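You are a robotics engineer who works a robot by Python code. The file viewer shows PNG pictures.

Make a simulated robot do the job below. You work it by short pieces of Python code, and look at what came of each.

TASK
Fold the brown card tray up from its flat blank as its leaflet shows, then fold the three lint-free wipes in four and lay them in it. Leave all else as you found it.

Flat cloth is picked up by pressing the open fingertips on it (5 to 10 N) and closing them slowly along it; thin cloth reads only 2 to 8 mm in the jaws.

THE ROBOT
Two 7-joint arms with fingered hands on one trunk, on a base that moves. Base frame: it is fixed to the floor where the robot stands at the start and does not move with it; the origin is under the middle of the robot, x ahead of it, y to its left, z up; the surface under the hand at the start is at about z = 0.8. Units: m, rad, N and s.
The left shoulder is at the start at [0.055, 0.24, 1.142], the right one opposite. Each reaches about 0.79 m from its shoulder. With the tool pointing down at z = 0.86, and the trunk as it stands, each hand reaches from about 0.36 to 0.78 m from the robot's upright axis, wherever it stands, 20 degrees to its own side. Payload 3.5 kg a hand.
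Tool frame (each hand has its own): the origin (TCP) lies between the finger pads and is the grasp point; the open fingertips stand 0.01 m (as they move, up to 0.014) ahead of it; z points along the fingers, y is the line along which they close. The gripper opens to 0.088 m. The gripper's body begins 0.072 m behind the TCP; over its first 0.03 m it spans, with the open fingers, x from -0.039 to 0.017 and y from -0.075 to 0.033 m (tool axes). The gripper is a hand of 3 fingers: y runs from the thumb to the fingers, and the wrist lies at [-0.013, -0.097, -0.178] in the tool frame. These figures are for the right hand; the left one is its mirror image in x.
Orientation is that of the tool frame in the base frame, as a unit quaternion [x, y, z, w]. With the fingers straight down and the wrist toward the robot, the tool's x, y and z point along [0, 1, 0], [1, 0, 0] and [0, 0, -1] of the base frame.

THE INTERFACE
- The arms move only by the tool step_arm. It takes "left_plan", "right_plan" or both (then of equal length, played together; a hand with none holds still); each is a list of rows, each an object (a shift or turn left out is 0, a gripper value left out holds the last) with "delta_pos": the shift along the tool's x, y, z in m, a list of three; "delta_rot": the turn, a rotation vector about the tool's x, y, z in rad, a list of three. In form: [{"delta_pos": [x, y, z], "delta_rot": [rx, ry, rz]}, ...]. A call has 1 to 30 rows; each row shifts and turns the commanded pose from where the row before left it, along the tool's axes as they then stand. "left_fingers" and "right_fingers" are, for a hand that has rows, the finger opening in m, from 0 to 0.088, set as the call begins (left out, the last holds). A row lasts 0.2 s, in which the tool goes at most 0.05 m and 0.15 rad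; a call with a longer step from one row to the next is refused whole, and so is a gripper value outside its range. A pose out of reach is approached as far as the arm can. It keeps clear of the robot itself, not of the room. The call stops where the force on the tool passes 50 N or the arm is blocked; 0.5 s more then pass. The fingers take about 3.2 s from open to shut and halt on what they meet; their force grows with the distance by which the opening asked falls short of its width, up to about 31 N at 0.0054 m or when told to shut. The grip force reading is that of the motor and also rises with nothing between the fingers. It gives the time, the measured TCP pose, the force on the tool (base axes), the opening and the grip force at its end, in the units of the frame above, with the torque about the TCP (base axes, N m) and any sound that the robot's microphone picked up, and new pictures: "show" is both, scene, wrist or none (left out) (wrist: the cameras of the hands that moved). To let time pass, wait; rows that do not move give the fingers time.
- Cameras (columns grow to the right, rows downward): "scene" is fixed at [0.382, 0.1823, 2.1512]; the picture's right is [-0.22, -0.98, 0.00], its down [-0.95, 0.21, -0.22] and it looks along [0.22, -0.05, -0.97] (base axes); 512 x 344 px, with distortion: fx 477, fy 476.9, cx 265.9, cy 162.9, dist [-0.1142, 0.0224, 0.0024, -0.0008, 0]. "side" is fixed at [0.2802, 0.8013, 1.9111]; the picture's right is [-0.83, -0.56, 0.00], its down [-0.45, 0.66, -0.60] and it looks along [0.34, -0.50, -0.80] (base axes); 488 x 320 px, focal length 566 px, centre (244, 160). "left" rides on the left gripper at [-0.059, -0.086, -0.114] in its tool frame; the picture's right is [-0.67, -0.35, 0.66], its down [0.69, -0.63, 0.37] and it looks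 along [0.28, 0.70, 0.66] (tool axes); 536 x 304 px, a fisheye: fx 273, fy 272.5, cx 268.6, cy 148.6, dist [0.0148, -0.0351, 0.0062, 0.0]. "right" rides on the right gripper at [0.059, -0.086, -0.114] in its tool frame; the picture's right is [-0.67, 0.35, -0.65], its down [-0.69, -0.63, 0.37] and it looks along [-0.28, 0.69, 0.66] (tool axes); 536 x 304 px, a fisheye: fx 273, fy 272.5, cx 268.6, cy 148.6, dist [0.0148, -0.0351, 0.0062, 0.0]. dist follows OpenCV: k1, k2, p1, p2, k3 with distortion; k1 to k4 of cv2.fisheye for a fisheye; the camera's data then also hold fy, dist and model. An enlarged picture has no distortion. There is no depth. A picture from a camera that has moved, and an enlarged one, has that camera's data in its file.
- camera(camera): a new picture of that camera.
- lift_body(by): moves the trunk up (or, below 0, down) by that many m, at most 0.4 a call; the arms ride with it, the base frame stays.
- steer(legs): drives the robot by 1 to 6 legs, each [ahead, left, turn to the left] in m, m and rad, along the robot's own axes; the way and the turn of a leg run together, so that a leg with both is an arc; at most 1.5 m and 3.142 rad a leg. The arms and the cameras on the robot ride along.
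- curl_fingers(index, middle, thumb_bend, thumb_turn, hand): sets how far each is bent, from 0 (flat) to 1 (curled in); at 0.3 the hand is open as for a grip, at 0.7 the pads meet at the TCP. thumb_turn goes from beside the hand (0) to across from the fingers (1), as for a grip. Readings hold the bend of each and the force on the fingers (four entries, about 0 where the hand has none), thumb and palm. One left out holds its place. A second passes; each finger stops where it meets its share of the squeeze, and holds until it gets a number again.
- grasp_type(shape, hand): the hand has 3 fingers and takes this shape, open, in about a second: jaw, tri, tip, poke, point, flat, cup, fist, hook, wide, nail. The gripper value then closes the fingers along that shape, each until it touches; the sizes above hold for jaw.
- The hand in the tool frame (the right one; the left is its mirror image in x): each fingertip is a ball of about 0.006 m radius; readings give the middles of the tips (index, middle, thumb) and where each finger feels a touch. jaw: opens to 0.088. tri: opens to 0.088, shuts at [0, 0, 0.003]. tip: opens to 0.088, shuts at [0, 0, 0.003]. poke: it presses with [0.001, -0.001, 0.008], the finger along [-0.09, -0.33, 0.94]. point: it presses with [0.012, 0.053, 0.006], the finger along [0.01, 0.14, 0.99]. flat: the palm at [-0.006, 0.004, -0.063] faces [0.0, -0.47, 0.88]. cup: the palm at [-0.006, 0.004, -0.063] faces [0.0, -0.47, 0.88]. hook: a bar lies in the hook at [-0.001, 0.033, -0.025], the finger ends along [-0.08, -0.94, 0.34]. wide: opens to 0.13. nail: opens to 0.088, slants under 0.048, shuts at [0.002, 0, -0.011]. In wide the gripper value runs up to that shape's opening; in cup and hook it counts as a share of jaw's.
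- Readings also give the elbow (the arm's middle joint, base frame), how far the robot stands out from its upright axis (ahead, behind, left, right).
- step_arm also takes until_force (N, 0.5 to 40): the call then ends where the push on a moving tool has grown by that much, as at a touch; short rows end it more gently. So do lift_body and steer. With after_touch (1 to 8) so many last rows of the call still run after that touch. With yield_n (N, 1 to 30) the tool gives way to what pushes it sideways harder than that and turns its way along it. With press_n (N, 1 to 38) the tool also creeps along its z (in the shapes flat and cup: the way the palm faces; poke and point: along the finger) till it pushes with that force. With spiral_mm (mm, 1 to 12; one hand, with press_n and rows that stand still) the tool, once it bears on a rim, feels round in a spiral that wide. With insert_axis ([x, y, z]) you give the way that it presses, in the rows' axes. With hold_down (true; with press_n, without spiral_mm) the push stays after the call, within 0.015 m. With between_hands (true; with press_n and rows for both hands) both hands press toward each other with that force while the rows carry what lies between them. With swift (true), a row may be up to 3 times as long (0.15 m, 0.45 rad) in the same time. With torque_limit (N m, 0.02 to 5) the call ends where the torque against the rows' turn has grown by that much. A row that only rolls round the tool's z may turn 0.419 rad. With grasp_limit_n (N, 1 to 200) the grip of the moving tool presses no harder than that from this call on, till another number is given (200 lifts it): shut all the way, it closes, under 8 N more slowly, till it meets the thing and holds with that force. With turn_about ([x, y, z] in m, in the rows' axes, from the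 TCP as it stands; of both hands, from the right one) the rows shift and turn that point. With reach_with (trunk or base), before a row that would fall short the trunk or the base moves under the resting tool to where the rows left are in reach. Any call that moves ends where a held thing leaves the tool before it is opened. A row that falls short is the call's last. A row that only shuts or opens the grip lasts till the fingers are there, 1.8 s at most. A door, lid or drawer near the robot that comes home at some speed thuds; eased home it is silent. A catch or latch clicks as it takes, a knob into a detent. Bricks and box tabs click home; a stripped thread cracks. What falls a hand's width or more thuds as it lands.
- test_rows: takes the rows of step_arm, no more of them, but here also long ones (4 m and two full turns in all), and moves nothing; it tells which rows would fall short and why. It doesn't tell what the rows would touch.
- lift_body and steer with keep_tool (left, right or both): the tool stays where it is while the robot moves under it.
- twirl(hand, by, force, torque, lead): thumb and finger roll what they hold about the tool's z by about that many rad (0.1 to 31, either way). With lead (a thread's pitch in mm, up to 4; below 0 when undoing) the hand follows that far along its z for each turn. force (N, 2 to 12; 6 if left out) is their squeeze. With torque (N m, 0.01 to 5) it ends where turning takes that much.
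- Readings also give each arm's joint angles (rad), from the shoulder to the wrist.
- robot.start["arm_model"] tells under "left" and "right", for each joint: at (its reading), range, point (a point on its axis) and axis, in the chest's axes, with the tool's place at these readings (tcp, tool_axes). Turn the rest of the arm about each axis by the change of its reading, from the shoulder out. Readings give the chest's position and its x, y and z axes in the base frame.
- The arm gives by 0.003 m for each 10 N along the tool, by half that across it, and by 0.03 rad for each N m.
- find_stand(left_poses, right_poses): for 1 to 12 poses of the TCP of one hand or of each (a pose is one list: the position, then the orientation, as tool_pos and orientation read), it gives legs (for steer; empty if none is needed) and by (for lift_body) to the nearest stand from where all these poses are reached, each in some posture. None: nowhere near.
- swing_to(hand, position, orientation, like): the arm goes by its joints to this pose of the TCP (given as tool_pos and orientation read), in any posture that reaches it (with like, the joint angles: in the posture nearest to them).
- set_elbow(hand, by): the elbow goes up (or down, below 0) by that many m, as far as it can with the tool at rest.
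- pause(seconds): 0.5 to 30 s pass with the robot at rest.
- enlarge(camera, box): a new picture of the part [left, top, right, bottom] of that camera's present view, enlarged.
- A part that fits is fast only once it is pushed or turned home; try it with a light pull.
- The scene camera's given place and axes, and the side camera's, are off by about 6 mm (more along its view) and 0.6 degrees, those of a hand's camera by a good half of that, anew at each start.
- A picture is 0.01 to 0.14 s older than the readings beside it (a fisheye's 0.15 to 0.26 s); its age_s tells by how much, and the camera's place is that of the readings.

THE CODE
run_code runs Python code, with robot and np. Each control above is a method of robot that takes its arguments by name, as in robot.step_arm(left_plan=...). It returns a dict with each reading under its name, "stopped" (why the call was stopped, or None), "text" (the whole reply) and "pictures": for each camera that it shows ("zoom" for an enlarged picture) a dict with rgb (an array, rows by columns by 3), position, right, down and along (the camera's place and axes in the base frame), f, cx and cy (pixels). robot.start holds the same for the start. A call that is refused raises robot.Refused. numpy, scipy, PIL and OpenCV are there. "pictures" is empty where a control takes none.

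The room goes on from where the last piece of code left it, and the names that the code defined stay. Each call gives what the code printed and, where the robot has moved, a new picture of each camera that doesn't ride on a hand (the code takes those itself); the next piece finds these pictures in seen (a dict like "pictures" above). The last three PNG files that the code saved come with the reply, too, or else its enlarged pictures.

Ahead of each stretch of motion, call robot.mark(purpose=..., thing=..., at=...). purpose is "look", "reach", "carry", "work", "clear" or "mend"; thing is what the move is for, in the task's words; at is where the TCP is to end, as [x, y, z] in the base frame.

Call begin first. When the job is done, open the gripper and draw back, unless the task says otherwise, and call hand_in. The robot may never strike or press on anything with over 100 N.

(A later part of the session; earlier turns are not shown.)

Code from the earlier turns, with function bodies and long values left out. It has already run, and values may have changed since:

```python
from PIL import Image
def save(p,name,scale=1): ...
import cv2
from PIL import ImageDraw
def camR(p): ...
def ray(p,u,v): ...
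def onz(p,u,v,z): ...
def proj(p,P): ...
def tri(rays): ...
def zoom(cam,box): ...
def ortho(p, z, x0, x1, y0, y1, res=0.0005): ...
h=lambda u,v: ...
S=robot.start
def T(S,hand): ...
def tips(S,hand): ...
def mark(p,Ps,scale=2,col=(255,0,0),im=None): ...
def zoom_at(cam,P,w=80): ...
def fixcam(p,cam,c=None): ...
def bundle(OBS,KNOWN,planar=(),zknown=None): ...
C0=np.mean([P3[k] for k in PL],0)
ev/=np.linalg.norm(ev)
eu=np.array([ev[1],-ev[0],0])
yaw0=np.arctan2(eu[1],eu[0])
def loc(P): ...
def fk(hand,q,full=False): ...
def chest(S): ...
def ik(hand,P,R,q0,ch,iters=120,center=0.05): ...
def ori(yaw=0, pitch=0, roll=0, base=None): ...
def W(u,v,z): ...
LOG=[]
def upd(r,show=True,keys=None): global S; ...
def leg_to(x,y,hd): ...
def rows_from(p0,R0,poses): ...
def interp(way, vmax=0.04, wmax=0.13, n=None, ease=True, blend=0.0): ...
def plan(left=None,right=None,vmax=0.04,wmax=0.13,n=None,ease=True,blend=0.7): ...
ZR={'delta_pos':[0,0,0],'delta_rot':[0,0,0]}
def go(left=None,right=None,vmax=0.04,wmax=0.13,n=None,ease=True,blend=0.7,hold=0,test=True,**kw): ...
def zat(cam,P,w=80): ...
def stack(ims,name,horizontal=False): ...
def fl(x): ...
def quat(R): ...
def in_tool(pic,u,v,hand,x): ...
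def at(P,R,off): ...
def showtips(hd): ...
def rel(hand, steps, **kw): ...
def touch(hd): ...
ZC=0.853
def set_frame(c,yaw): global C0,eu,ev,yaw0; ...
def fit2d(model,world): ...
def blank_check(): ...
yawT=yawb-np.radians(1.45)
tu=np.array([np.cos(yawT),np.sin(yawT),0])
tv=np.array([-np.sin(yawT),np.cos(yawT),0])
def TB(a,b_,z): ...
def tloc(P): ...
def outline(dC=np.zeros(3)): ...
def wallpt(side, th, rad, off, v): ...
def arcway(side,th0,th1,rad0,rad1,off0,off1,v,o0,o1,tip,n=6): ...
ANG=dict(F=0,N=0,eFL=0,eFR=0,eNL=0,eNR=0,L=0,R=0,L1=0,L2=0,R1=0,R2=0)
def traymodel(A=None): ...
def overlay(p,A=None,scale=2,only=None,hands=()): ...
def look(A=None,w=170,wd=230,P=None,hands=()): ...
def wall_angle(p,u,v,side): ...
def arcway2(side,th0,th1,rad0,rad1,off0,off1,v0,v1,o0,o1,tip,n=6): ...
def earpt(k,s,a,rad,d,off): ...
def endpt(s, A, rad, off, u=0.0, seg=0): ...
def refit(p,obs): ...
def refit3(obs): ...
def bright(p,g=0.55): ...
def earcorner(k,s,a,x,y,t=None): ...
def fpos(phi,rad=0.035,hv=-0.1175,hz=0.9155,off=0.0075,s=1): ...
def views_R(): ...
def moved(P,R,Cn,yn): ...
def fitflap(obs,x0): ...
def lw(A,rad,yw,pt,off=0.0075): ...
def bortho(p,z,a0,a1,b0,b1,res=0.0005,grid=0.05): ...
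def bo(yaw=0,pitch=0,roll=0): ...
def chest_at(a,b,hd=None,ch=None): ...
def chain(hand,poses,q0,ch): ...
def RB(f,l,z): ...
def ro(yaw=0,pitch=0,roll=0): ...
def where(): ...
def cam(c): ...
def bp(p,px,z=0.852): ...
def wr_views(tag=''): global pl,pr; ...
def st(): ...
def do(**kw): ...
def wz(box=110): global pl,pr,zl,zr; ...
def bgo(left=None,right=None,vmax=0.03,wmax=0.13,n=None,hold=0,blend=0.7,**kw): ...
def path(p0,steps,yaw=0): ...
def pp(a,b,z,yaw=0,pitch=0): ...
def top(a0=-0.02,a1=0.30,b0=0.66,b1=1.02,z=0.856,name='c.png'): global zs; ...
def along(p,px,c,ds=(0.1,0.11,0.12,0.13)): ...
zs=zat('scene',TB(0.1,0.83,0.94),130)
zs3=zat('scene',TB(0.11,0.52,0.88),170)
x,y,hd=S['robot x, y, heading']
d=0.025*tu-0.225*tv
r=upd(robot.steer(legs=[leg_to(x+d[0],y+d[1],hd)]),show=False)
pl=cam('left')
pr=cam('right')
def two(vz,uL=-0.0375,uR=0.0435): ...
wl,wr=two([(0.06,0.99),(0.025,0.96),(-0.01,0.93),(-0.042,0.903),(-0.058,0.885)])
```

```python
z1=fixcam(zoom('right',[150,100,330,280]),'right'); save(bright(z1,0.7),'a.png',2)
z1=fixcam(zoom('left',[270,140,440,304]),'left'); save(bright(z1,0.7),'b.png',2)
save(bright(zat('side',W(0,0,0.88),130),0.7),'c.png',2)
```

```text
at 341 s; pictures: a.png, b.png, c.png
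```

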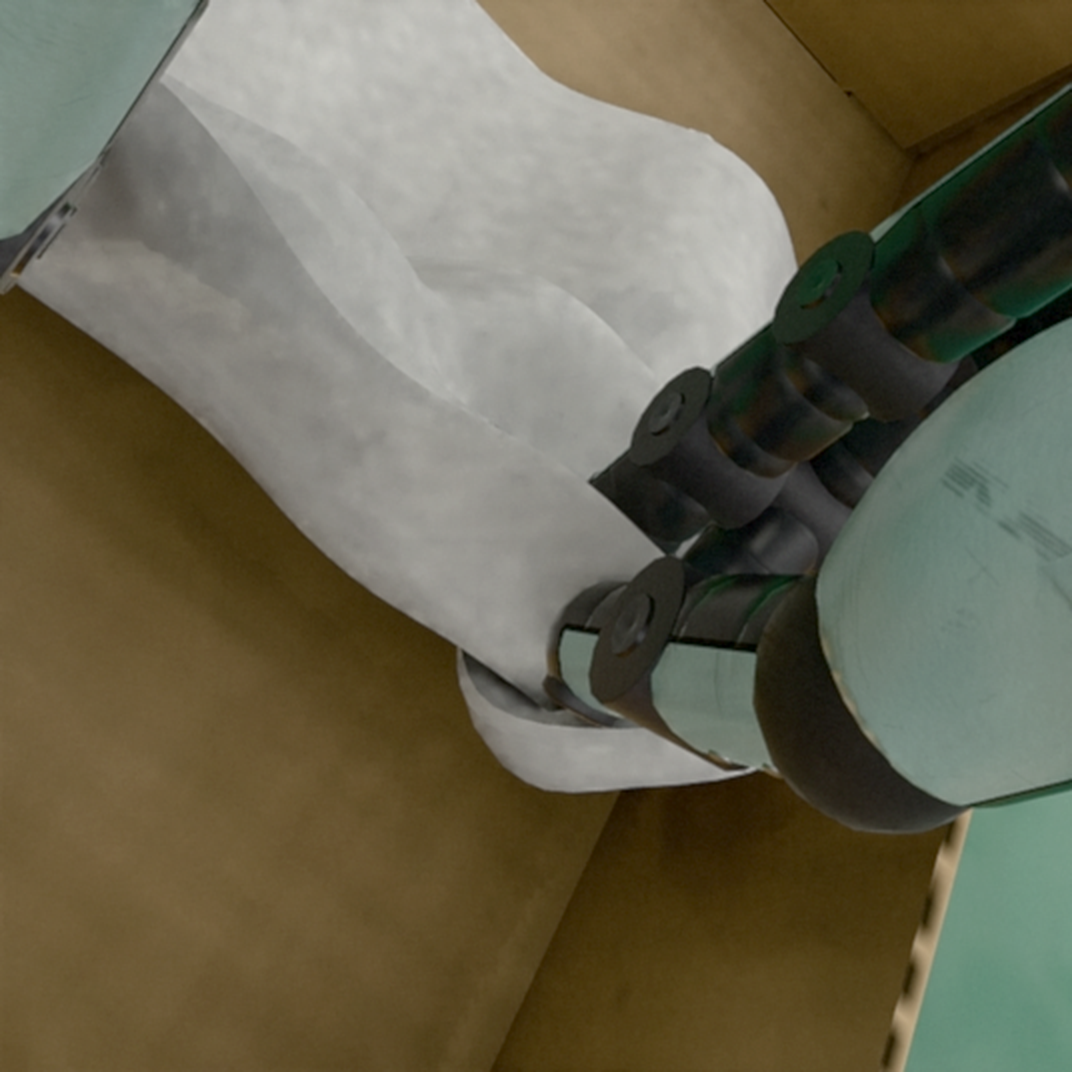

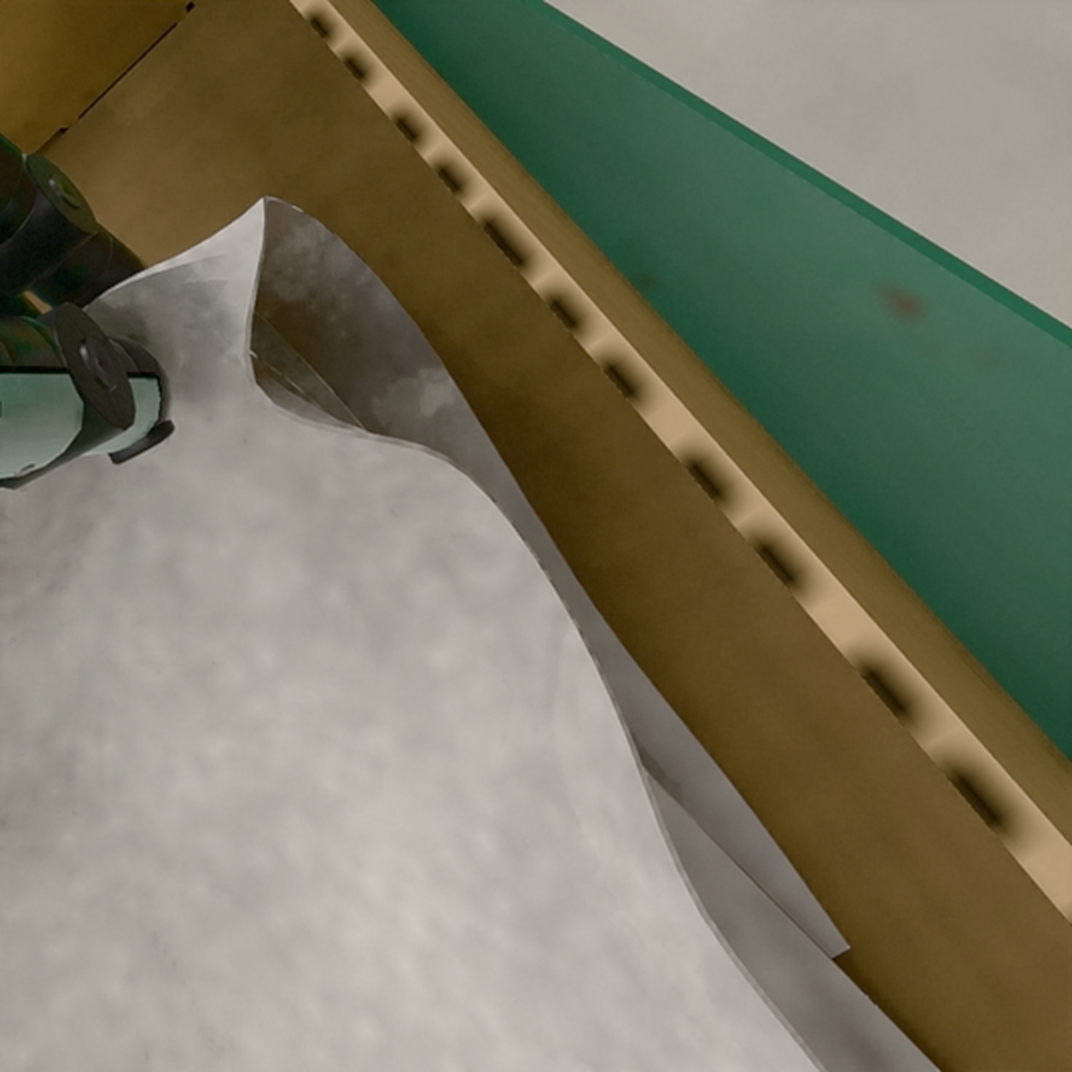

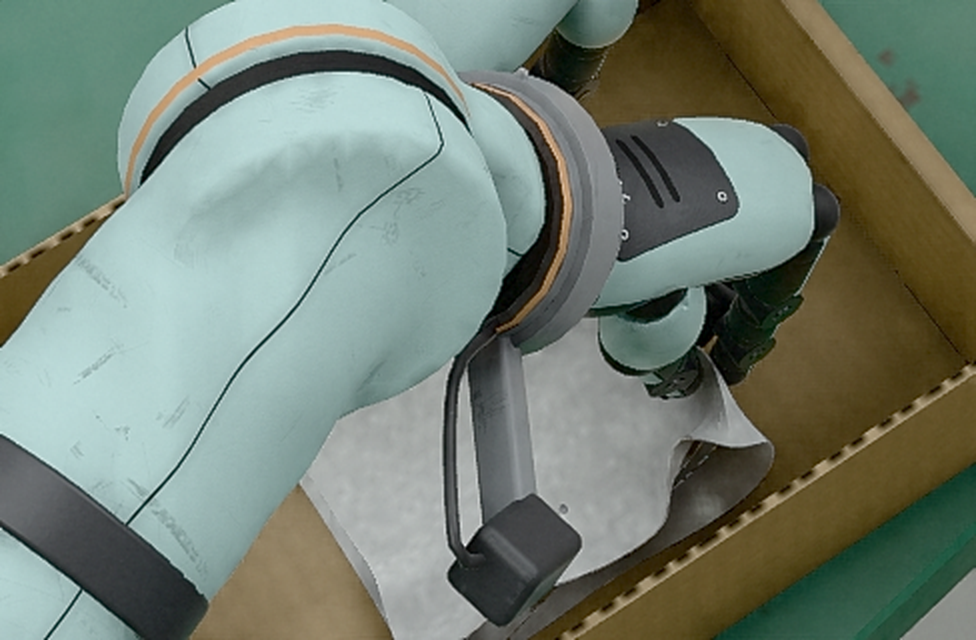

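```python
wl,wr=two([(-0.061,0.886)])
bgo(left=wl,right=wr,n=4)
robot.mark(purpose='clear',thing='folded white wipe',at=fl(W(-0.0375,-0.03,0.98)))
pl_=plan([(W(-0.0375,-0.066,0.93),ori(-90)),(W(-0.03,0.02,0.99),ori(-65))],[(W(0.0435,-0.058,0.93),ori(90)),(W(0.08,-0.10,0.99),ori(65))],vmax=0.03)
for k in pl_: pl_[k]=[ZR]*4+pl_[k]
print(robot.test_rows(**pl_)['text'][:300])
do(**pl_,left_fingers=0.026,right_fingers=0.026)
wr_views(); save(zat('scene',W(0,0,0.88),140),'c.png',2)
```

```text
t=342.1  []
  left [0.0622 0.4599 0.8857] F [0.4, 0.1, 1.0] gap 0.0 grip 14.6 ff [0.0, 0.0, 0.0, 0.0, 0.0, 0.1] tips [[-0.0037, 0.0034, 0.0031], [0.0097, 0.0017, 0.0039], [0.0022, -0.009, 0.003]]
  right [0.1426 0.4536 0.8853] F [0.9, 1.0, 0.0] gap 0.0 grip 15.1 ff [0.0, 0.0, 0.1, 0.0, 0.0, 0.0] tips [[0.0053, 0.002, 0.0028], [-0.0087, 0.0029, 0.0029], [0.0001, -0.0102, 0.003]]
every row is in reach
left fingertips at the last pose, as now bent (base frame): [[0.569, 0.476, 0.986], [0.583, 0.478, 0.986], [0.574, 0.488, 0.987]]
right fingertips at the last pose, as now bent (base frame): [[0.633, 0.333, 0.987], [0.643, 0.323, 0.987], [0.628, 0.321, 0.987]]
t=345.8  []
  left [0.0792 0.5415 0.9905] F [0.0, 1.3, 0.4] gap 0.0266 grip 0.1 ff [0.0, 0.1, 0.0, 0.1, 0.0, 0.0] tips [[-0.0054, 0.0186, 0.0027], [0.0085, 0.0192, 0.0032], [-0.0007, -0.0199, 0.0015]]
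  right [0.1715 0.4062 0.9904] F [-0.3, -0.3, -2.1] gap 0.0262 grip 0.1 ff [0.0, 0.0, 0.1, 0.0, 0.0, 0.1] tips [[0.0049, 0.0186, 0.0038], [-0.0092, 0.0192, 0.0041], [-0.0002, -0.0199, 0.002]]
at 346 s; pictures: scene, side, a.png, b.png, c.png
```

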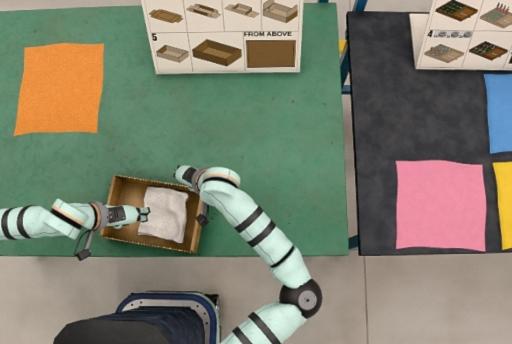

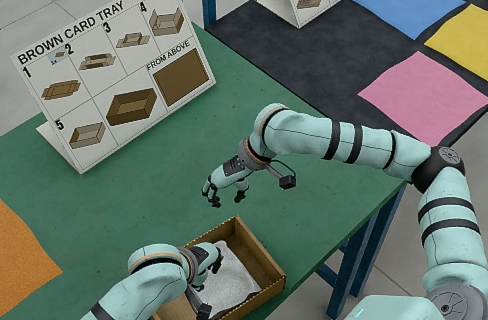

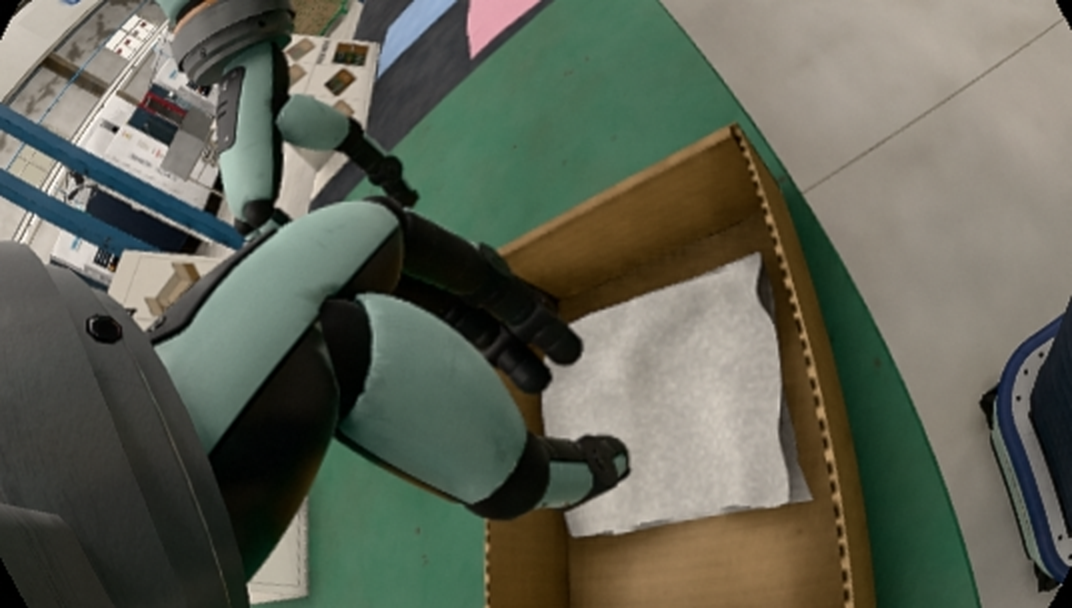

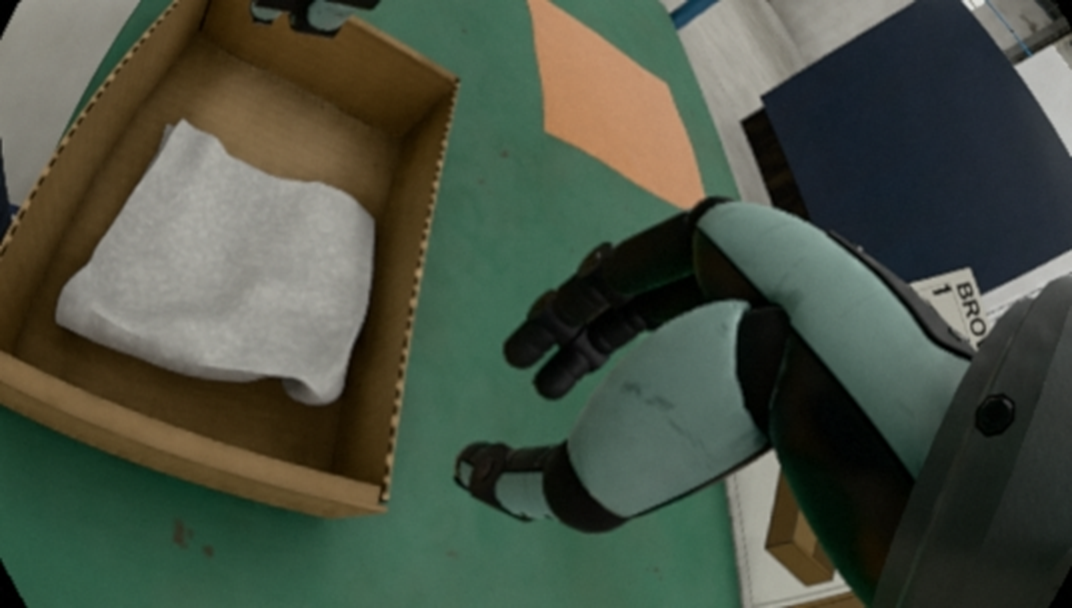

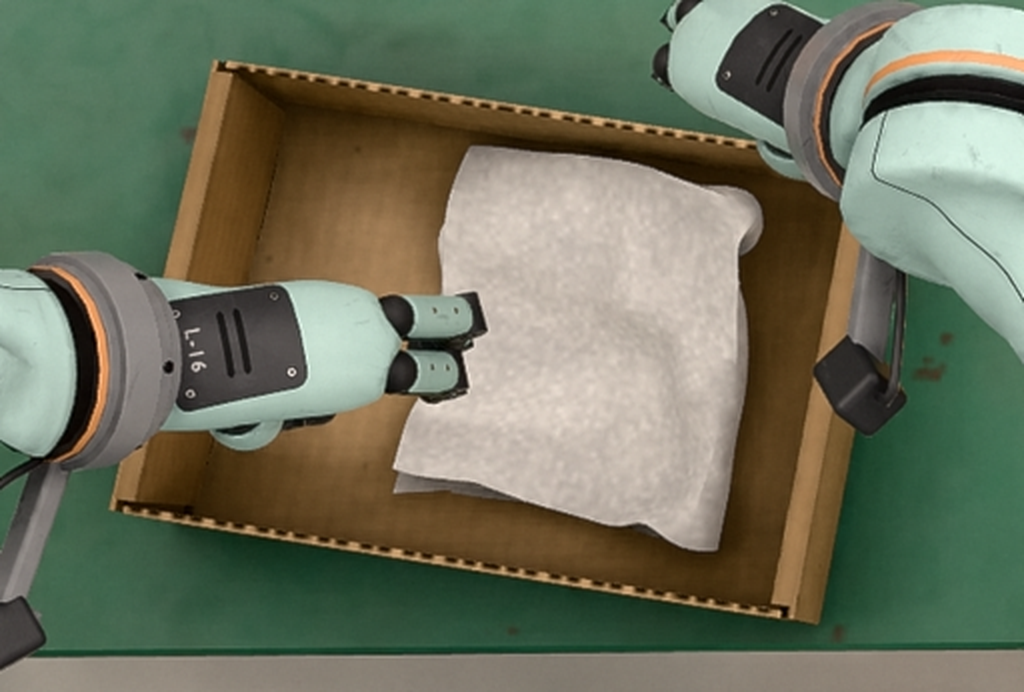

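```python
z1=fixcam(zoom('left',[270,220,420,290]),'left'); save(bright(z1,0.7),'a.png',2)
z2=fixcam(zoom('left',[340,115,430,265]),'left'); save(bright(z2,0.7),'b.png',2)
z3=zat('side',W(-0.02,0,0.87),90); save(bright(z3,0.7),'c.png',2)
zs=zat('scene',W(0,0,0.88),140)
for nm,a,b_,c in (('top near-left',(180,120),(394,468),None),('near-right',(57,320),(718,549),None),('far-right bump',(320,403),(760,205),None)):
    print(nm,loc(tri([ray(pr,*h(*a)),ray(zs,*h(*b_))])[0]).round(4))
print('near-left top',loc(tri([ray(pl,*h(787,502)),ray(zs,*h(394,468))])[0]).round(4),'near-left lower',loc(tri([ray(pl,*h(812,500)),ray(zs,*h(394,493))])[0]).round(4),'far-left',loc(tri([ray(pl,*h(572,537)),ray(zs,*h(470,146))])[0]).round(4),'near-right',loc(tri([ray(pl,*h(759,253)),ray(zs,*h(718,549))])[0]).round(4))
```

```text
top near-left [-0.0521  0.0422  0.8667]
near-right [-0.0632 -0.084   0.874 ]
far-right bump [ 0.0675 -0.072   0.8548]
near-left top [-0.0511  0.0439  0.8619] near-left lower [-0.0602  0.0447  0.8519] far-left [0.0746 0.0412 0.8564] near-right [-0.0642 -0.0825  0.8643]
at 346 s; pictures: a.png, b.png, c.png
```

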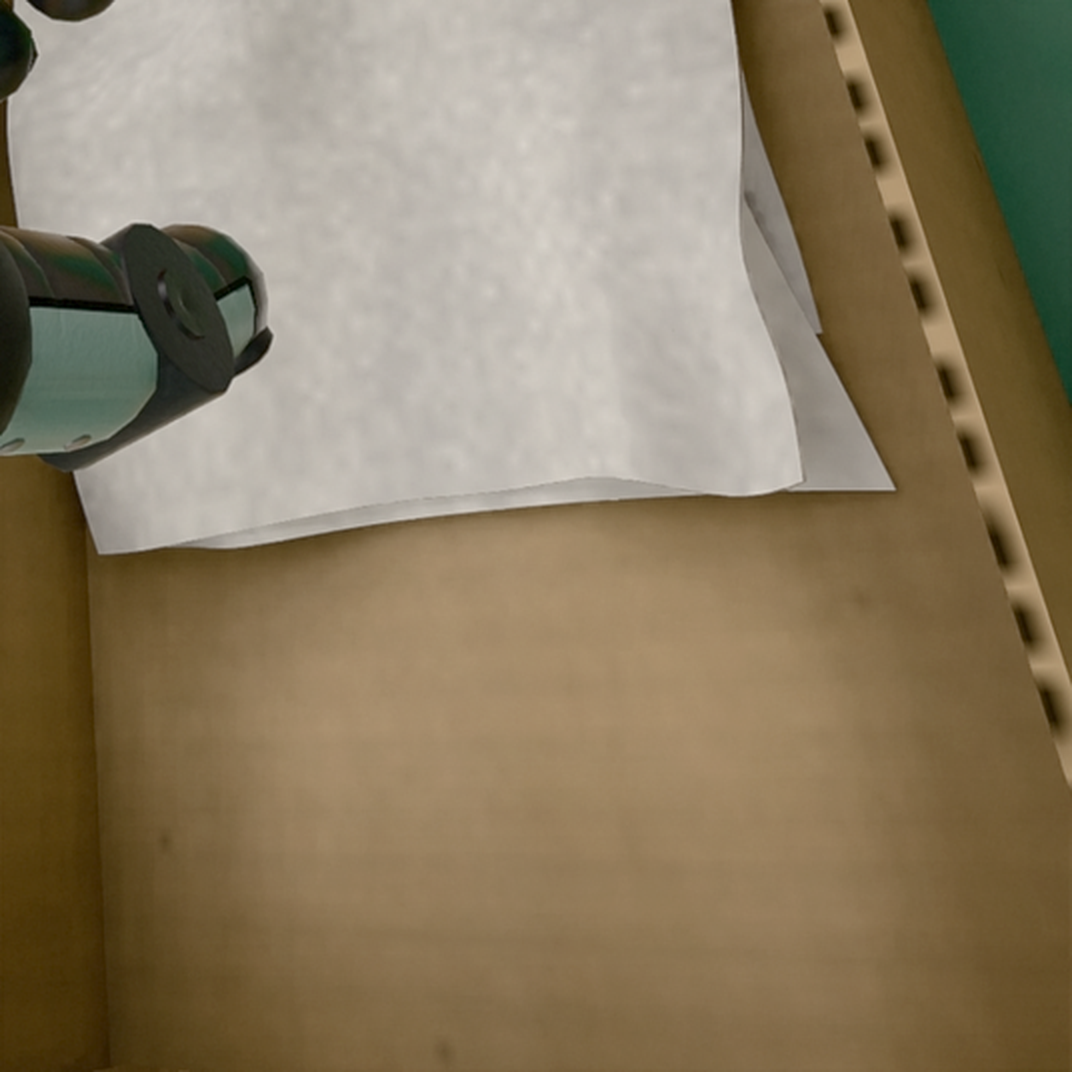

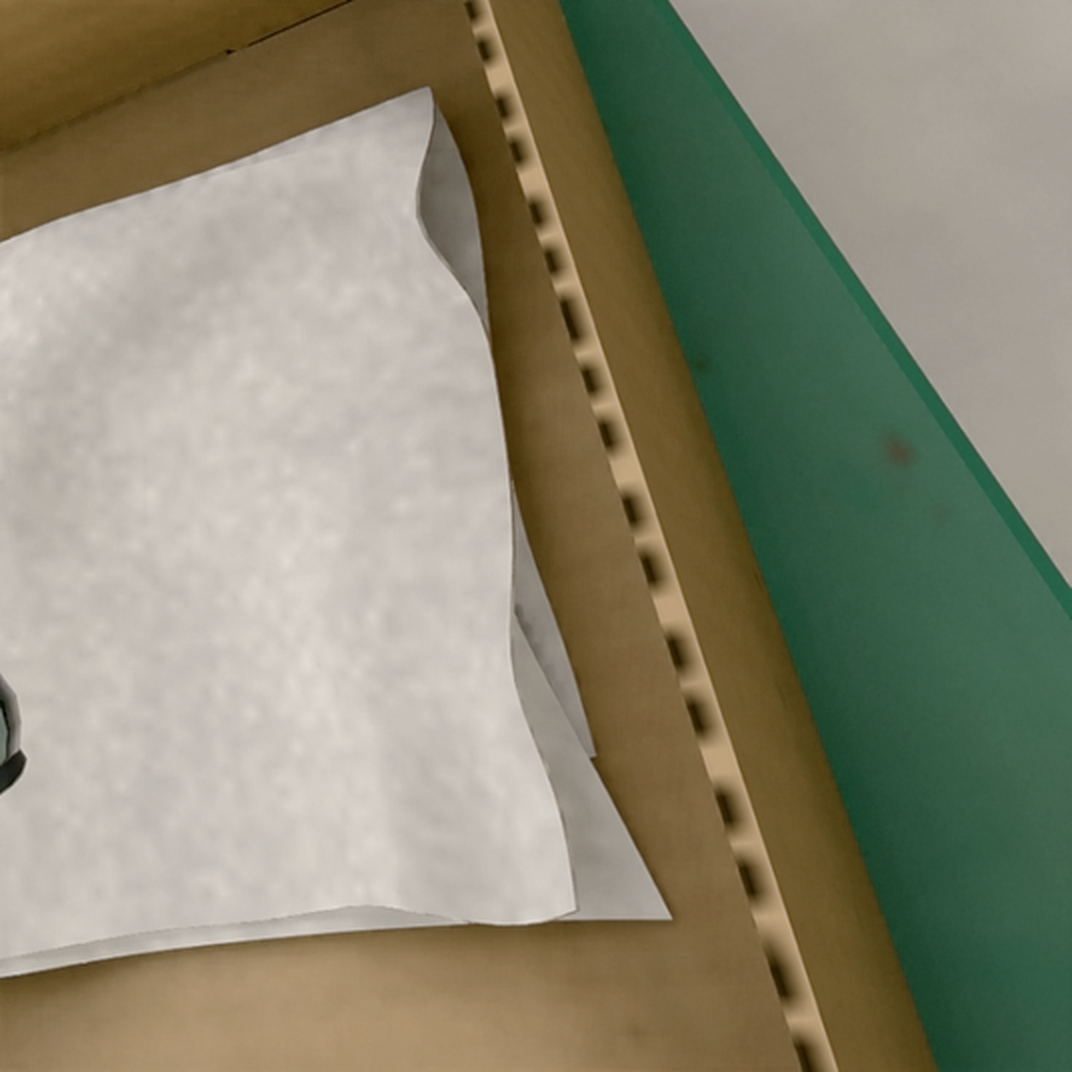

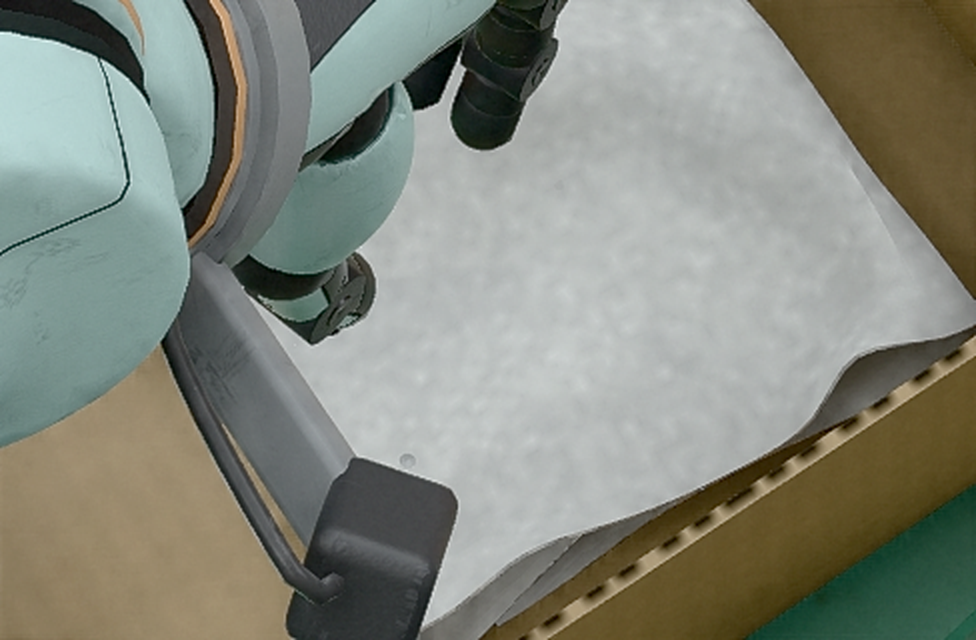

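```python
def tortho(p,z,u0,u1,v0,v1,res):
    us=np.arange(u1,u0,-res); vs=np.arange(v1,v0,-res); U,V=np.meshgrid(us,vs,indexing='ij')
    P=np.c_[C0[0]+U.ravel()*eu[0]+V.ravel()*ev[0],C0[1]+U.ravel()*eu[1]+V.ravel()*ev[1],np.full(U.size,z)]
    uv=proj(p,P).astype(np.float32)
    return cv2.remap(np.asarray(p['rgb']).astype(np.uint8),uv[:,0].reshape(U.shape),uv[:,1].reshape(U.shape),cv2.INTER_LINEAR)
def hmap(p1,p2,z0=0.848,z1=0.925,box=(-0.085,0.085,-0.115,0.115),res=0.0005,win=7,name='a.png'):
    zs_=np.arange(z0,z1,0.0005); sc=[]
    def hp(im):
        g=im.astype(np.float32).mean(2); g=np.log(g+10); return cv2.GaussianBlur(g,(0,0),1.2)-cv2.GaussianBlur(g,(0,0),5)
    for z in zs_:
        a=hp(tortho(p1,z,*box,res)); b=hp(tortho(p2,z,*box,res))
        a=np.clip(a,-.03,.03); b=np.clip(b,-.03,.03)
        G=lambda x: cv2.GaussianBlur(x,(0,0),win)
        sc.append(G(a*b)/np.sqrt(G(a*a)*G(b*b)+1e-12))
    sc=np.array(sc); k=sc.argmax(0); Z=zs_[k]; Q=sc.max(0)
    col=cv2.applyColorMap(np.clip((Z-z0)/(z1-z0)*255,0,255).astype(np.uint8),cv2.COLORMAP_TURBO)[:,:,::-1].copy(); col[Q<0.5]=0
    im=Image.fromarray(np.hstack([col,tortho(p1,np.median(Z[Q>0.6]),*box,res)])).resize((col.shape[1]*3,int(col.shape[0]*1.5))); d=ImageDraw.Draw(im)
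    for i in range(20,col.shape[0],30):
        for j in range(20,col.shape[1],30):
            if Q[i,j]>0.5: d.text((j*1.5-5,i*1.5-5),'%d'%round((Z[i,j]-ZC)*1000),fill=(255,255,255))
    im.save(name); return Z,Q
zr=fixcam(zoom('right',[10,45,200,215]),'right'); zl=fixcam(zoom('left',[255,115,420,280]),'left'); zs=zat('scene',W(0,-0.02,0.87),95)
Z,Q=hmap(zr,zs,z1=0.895); Z2,Q2=hmap(zl,zr,z1=0.895,name='b.png')
```

```text
at 346 s; pictures: a.png, b.png
```

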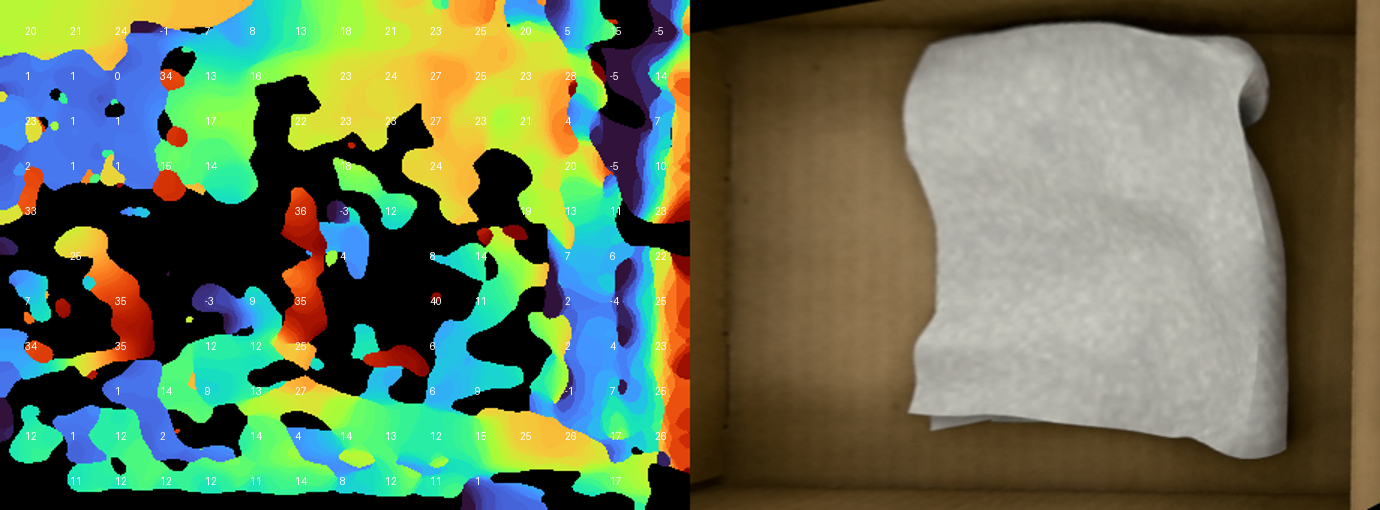

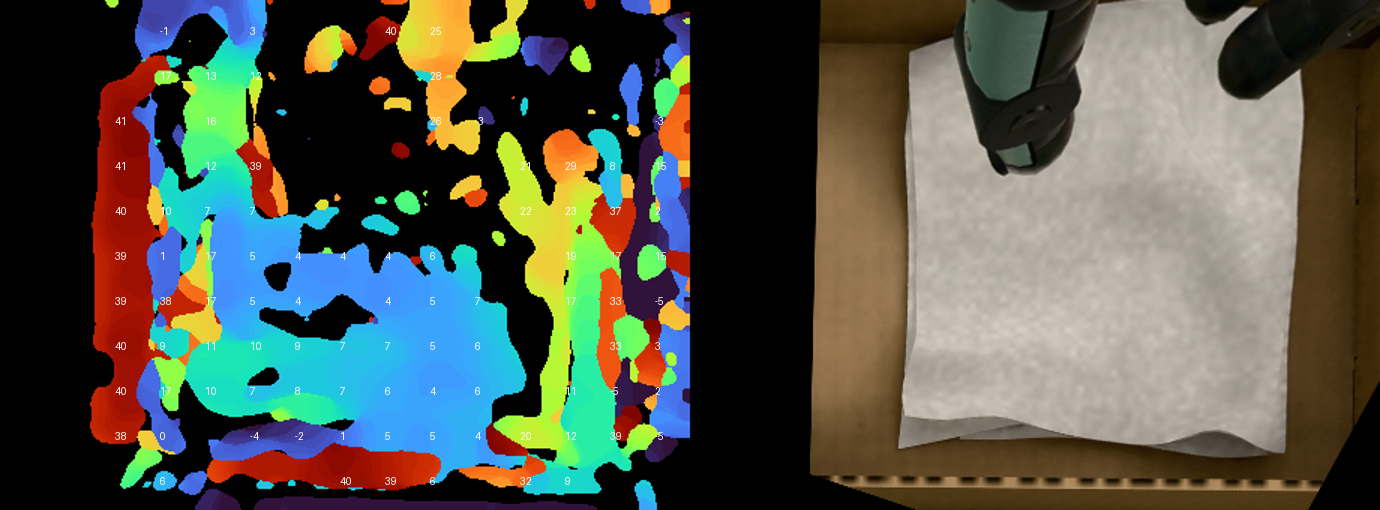

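```python
def pose7(P,R): return fl(P)+fl(quat(R))
Lp=[pose7(*pp(0.485,0.938,0.86,0))]; Rp=[pose7(*pp(0.485,0.727,0.86,0))]
r=robot.find_stand(left_poses=Lp,right_poses=Rp); print(r['text'])
r=robot.find_stand(left_poses=Lp+[pose7(*pp(0.17,0.938,0.885,0,35))],right_poses=Rp+[pose7(*pp(0.17,0.727,0.885,0,35))]); print(r['text'])
print(S['trunk travel left (down, up)'],S['chest position'],S['chest axes'],S['robot x, y, heading'])
import re
seenc=set()
for t in LOG:
    if not t: continue
    m=re.search(r'trunk travel left \(down, up\): (.*)',t); c=re.search(r'chest position: (.*)',t); ax=re.search(r'chest axes: (.*)',t); rb=re.search(r'robot x, y, heading: (.*)',t)
    if m and c and ax and rb:
        k=round(eval(m.group(1))[0],2)
        if k not in seenc:
            seenc.add(k); cp=eval(c.group(1)); x=eval(rb.group(1)); print(m.group(1),'fwd',round((cp[0]-x[0])*np.cos(x[2])+(cp[1]-x[1])*np.sin(x[2]),3),'z',cp[2],'pitch',round(np.degrees(np.arcsin(-eval(ax.group(1))[0][2])),1))
```

```text
legs: [[0.225, 0.15, 0.0]]
by: -0.1
legs: [[0.15, 0.225, 0.0]]
by: 0.0
[-0.225, 0.23] [0.1798, 0.6436, 1.1477] [[0.966, -0.2152, -0.1436], [0.2176, 0.976, 0.001], [0.1399, -0.0322, 0.9896]] [0.1621, 0.6476, -0.218]
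[-0.224, 0.231] fwd 0.016 z 1.1467 pitch 8.3
[-0.225, 0.23] fwd 0.019 z 1.1477 pitch 8.3
at 346 s; pictures: scene, side
```

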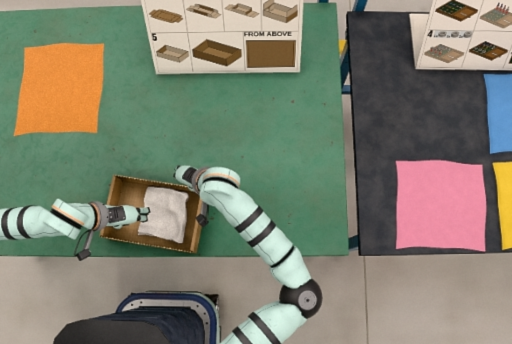

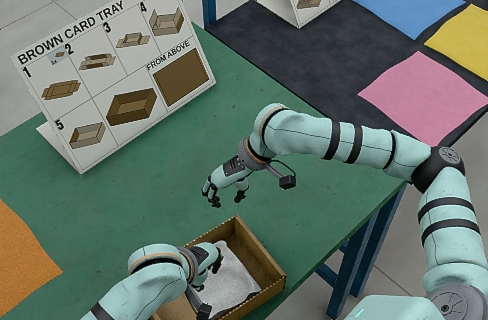

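```python
robot.mark(purpose='reach',thing='orange wipe',at=fl(TB(0.345,0.93,0.862)))
bgo(left=[(RB(0.675,0.10,0.94),ro(0))],right=[(RB(0.675,-0.10,0.94),ro(0))],vmax=0.04,left_fingers=0.04,right_fingers=0.04)
stp=TB(-0.358,0.832,0)
r=upd(robot.steer(legs=[leg_to(stp[0],stp[1],yawT)]),show=False); print(r['stopped']); where()
pl=cam('left'); pr=cam('right')
bortho(pl,0.851,0.25,0.70,0.62,1.08,res=0.0006).save('a.png'); bortho(pr,0.851,0.25,0.70,0.62,1.08,res=0.0006).save('b.png')
save(zat('scene',W(0,0,0.88),140),'c.png',2)
```

```text
t=349.1  []
  left [0.3169 0.716  0.9392] F [0.7, 0.7, -1.2] gap 0.0396 grip 0.1 ff [0.0, 0.0, 0.1, 0.1, 0.0, 0.1] tips [[-0.0047, 0.0267, 0.0042], [0.0096, 0.026, 0.003], [0.0006, -0.0261, 0.0019]]
  right [0.3169 0.5151 0.9398] F [-1.0, 0.3, -2.8] gap 0.0398 grip 0.2 ff [0.0, 0.0, 0.1, 0.0, 0.0, 0.0] tips [[0.0046, 0.0256, 0.0037], [-0.0091, 0.026, 0.0036], [-0.0003, -0.0265, 0.0022]]
None
robot [-0.356  0.835  0.   ] -0.5 L [0.3184 0.9293 0.9389] R [0.3176 0.7282 0.9394]
at 351 s; pictures: scene, side, a.png, b.png, c.png
```

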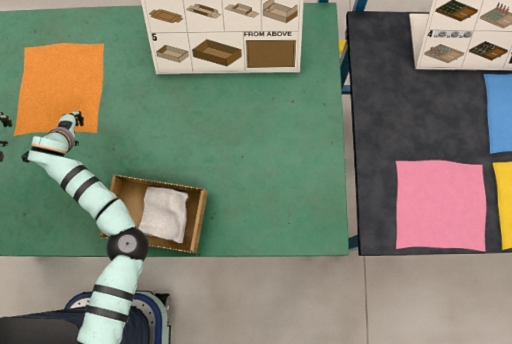

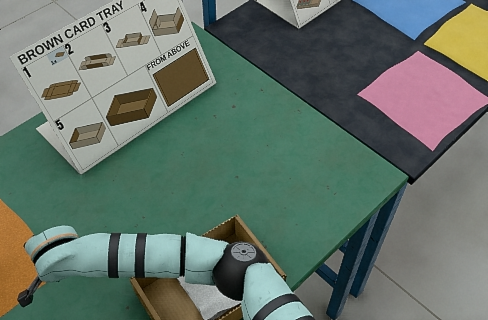

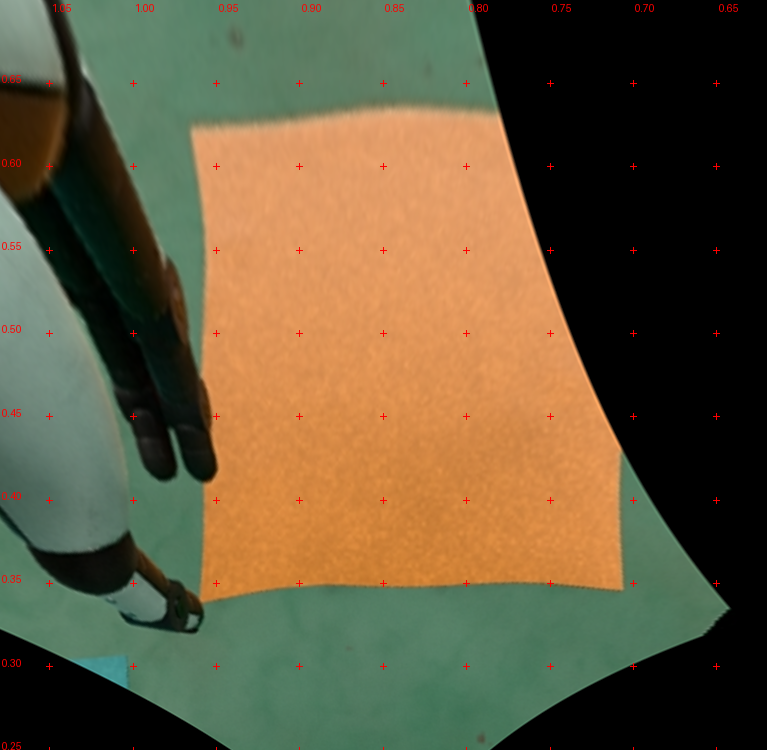

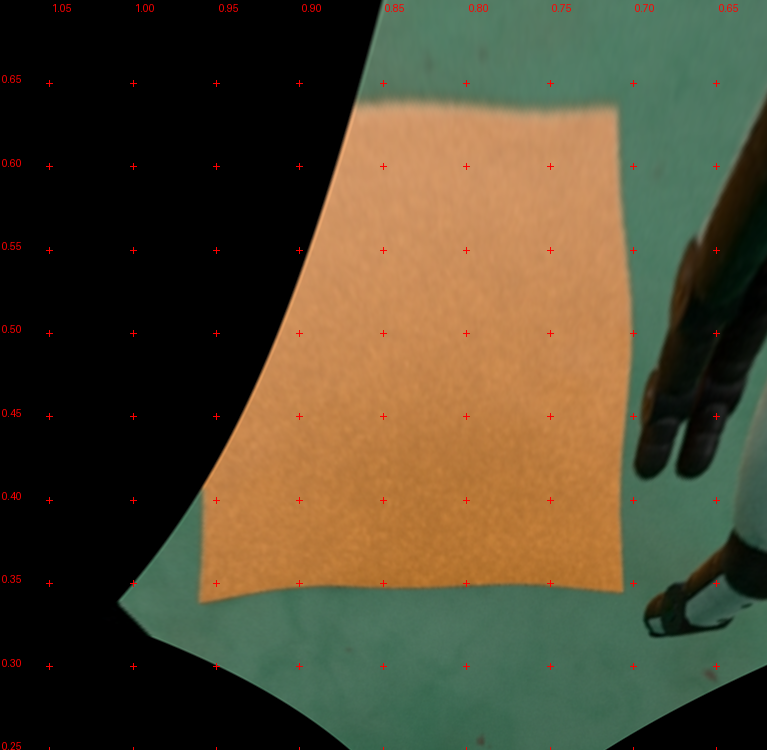

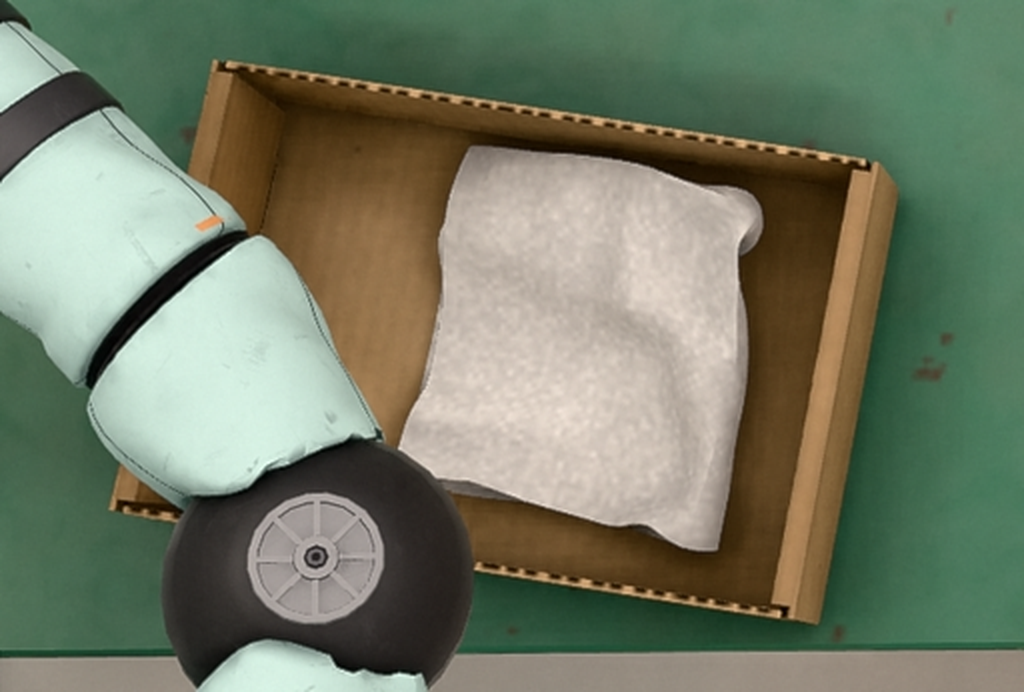

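```python
bgo(left=[pp(0.344,0.932,0.885),pp(0.344,0.932,0.8625)],right=[pp(0.347,0.731,0.885),pp(0.347,0.731,0.8625)],vmax=0.025)
robot.mark(purpose='work',thing='slide the orange wipe nearer',at=fl(TB(0.175,0.932,0.861)))
do(left_plan=[ZR]*2,right_plan=[ZR]*2,press_n=5)
rows=[{'delta_pos':[0,-x,0]} for x in (0.008,0.016,0.022,0.024,0.024,0.024,0.024,0.018,0.010)]
do(left_plan=rows,right_plan=rows,press_n=5)
pl=cam('left'); pr=cam('right')
bortho(pl,0.851,0.10,0.55,0.62,1.08,res=0.0006).save('a.png'); bortho(pr,0.851,0.10,0.55,0.62,1.08,res=0.0006).save('b.png')
top(0.10,0.55,0.62,1.05,z=0.851)
```

```text
t=353.0  []
  left [0.344  0.9309 0.8622] F [-1.4, -0.6, 1.2] gap 0.0396 grip 0.0 ff [0.0, 0.0, 0.0, 0.0, 0.1, 0.0] tips [[-0.0047, 0.0267, 0.0042], [0.0096, 0.026, 0.003], [0.0006, -0.0261, 0.0019]]
  right [0.347  0.7295 0.8625] F [-0.2, -1.0, 0.0] gap 0.0398 grip 0.1 ff [0.0, 0.0, 0.0, 0.1, 0.1, 0.0] tips [[0.0046, 0.0256, 0.0037], [-0.0091, 0.026, 0.0036], [-0.0003, -0.0265, 0.0022]]
t=353.7  []
  left [0.3444 0.9317 0.861 ] F [-1.7, -0.4, 1.3] gap 0.0396 grip 0.1 ff [0.1, 0.0, 0.0, 0.0, 0.0, 0.1] tips [[-0.0047, 0.0267, 0.0042], [0.0096, 0.026, 0.003], [0.0006, -0.0261, 0.0019]]
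  right [0.3468 0.7298 0.86  ] F [-0.7, -1.2, 2.0] gap 0.0398 grip 0.1 ff [0.0, 0.0, 0.0, 0.0, 0.0, 0.0] tips [[0.0046, 0.0256, 0.0037], [-0.0091, 0.026, 0.0036], [-0.0003, -0.0265, 0.0022]]
t=356.0  []
  left [0.1733 0.9321 0.8606] F [0.8, -1.1, 5.4] gap 0.0398 grip 0.0 ff [0.0, 0.1, 0.0, 0.0, 0.1, 0.0] tips [[-0.0068, 0.0246, 0.0035], [0.0096, 0.026, 0.003], [0.0005, -0.0264, 0.0021]]
  right [0.1766 0.7304 0.86  ] F [1.1, -1.5, 7.6] gap 0.0398 grip 0.0 ff [0.1, 0.1, 0.0, 0.1, 4.2, 0.0] tips [[0.0046, 0.0256, 0.0037], [-0.0091, 0.026, 0.0036], [-0.0002, -0.0261, 0.0032]]
at 356 s; pictures: scene, side, a.png, b.png, c.png
```

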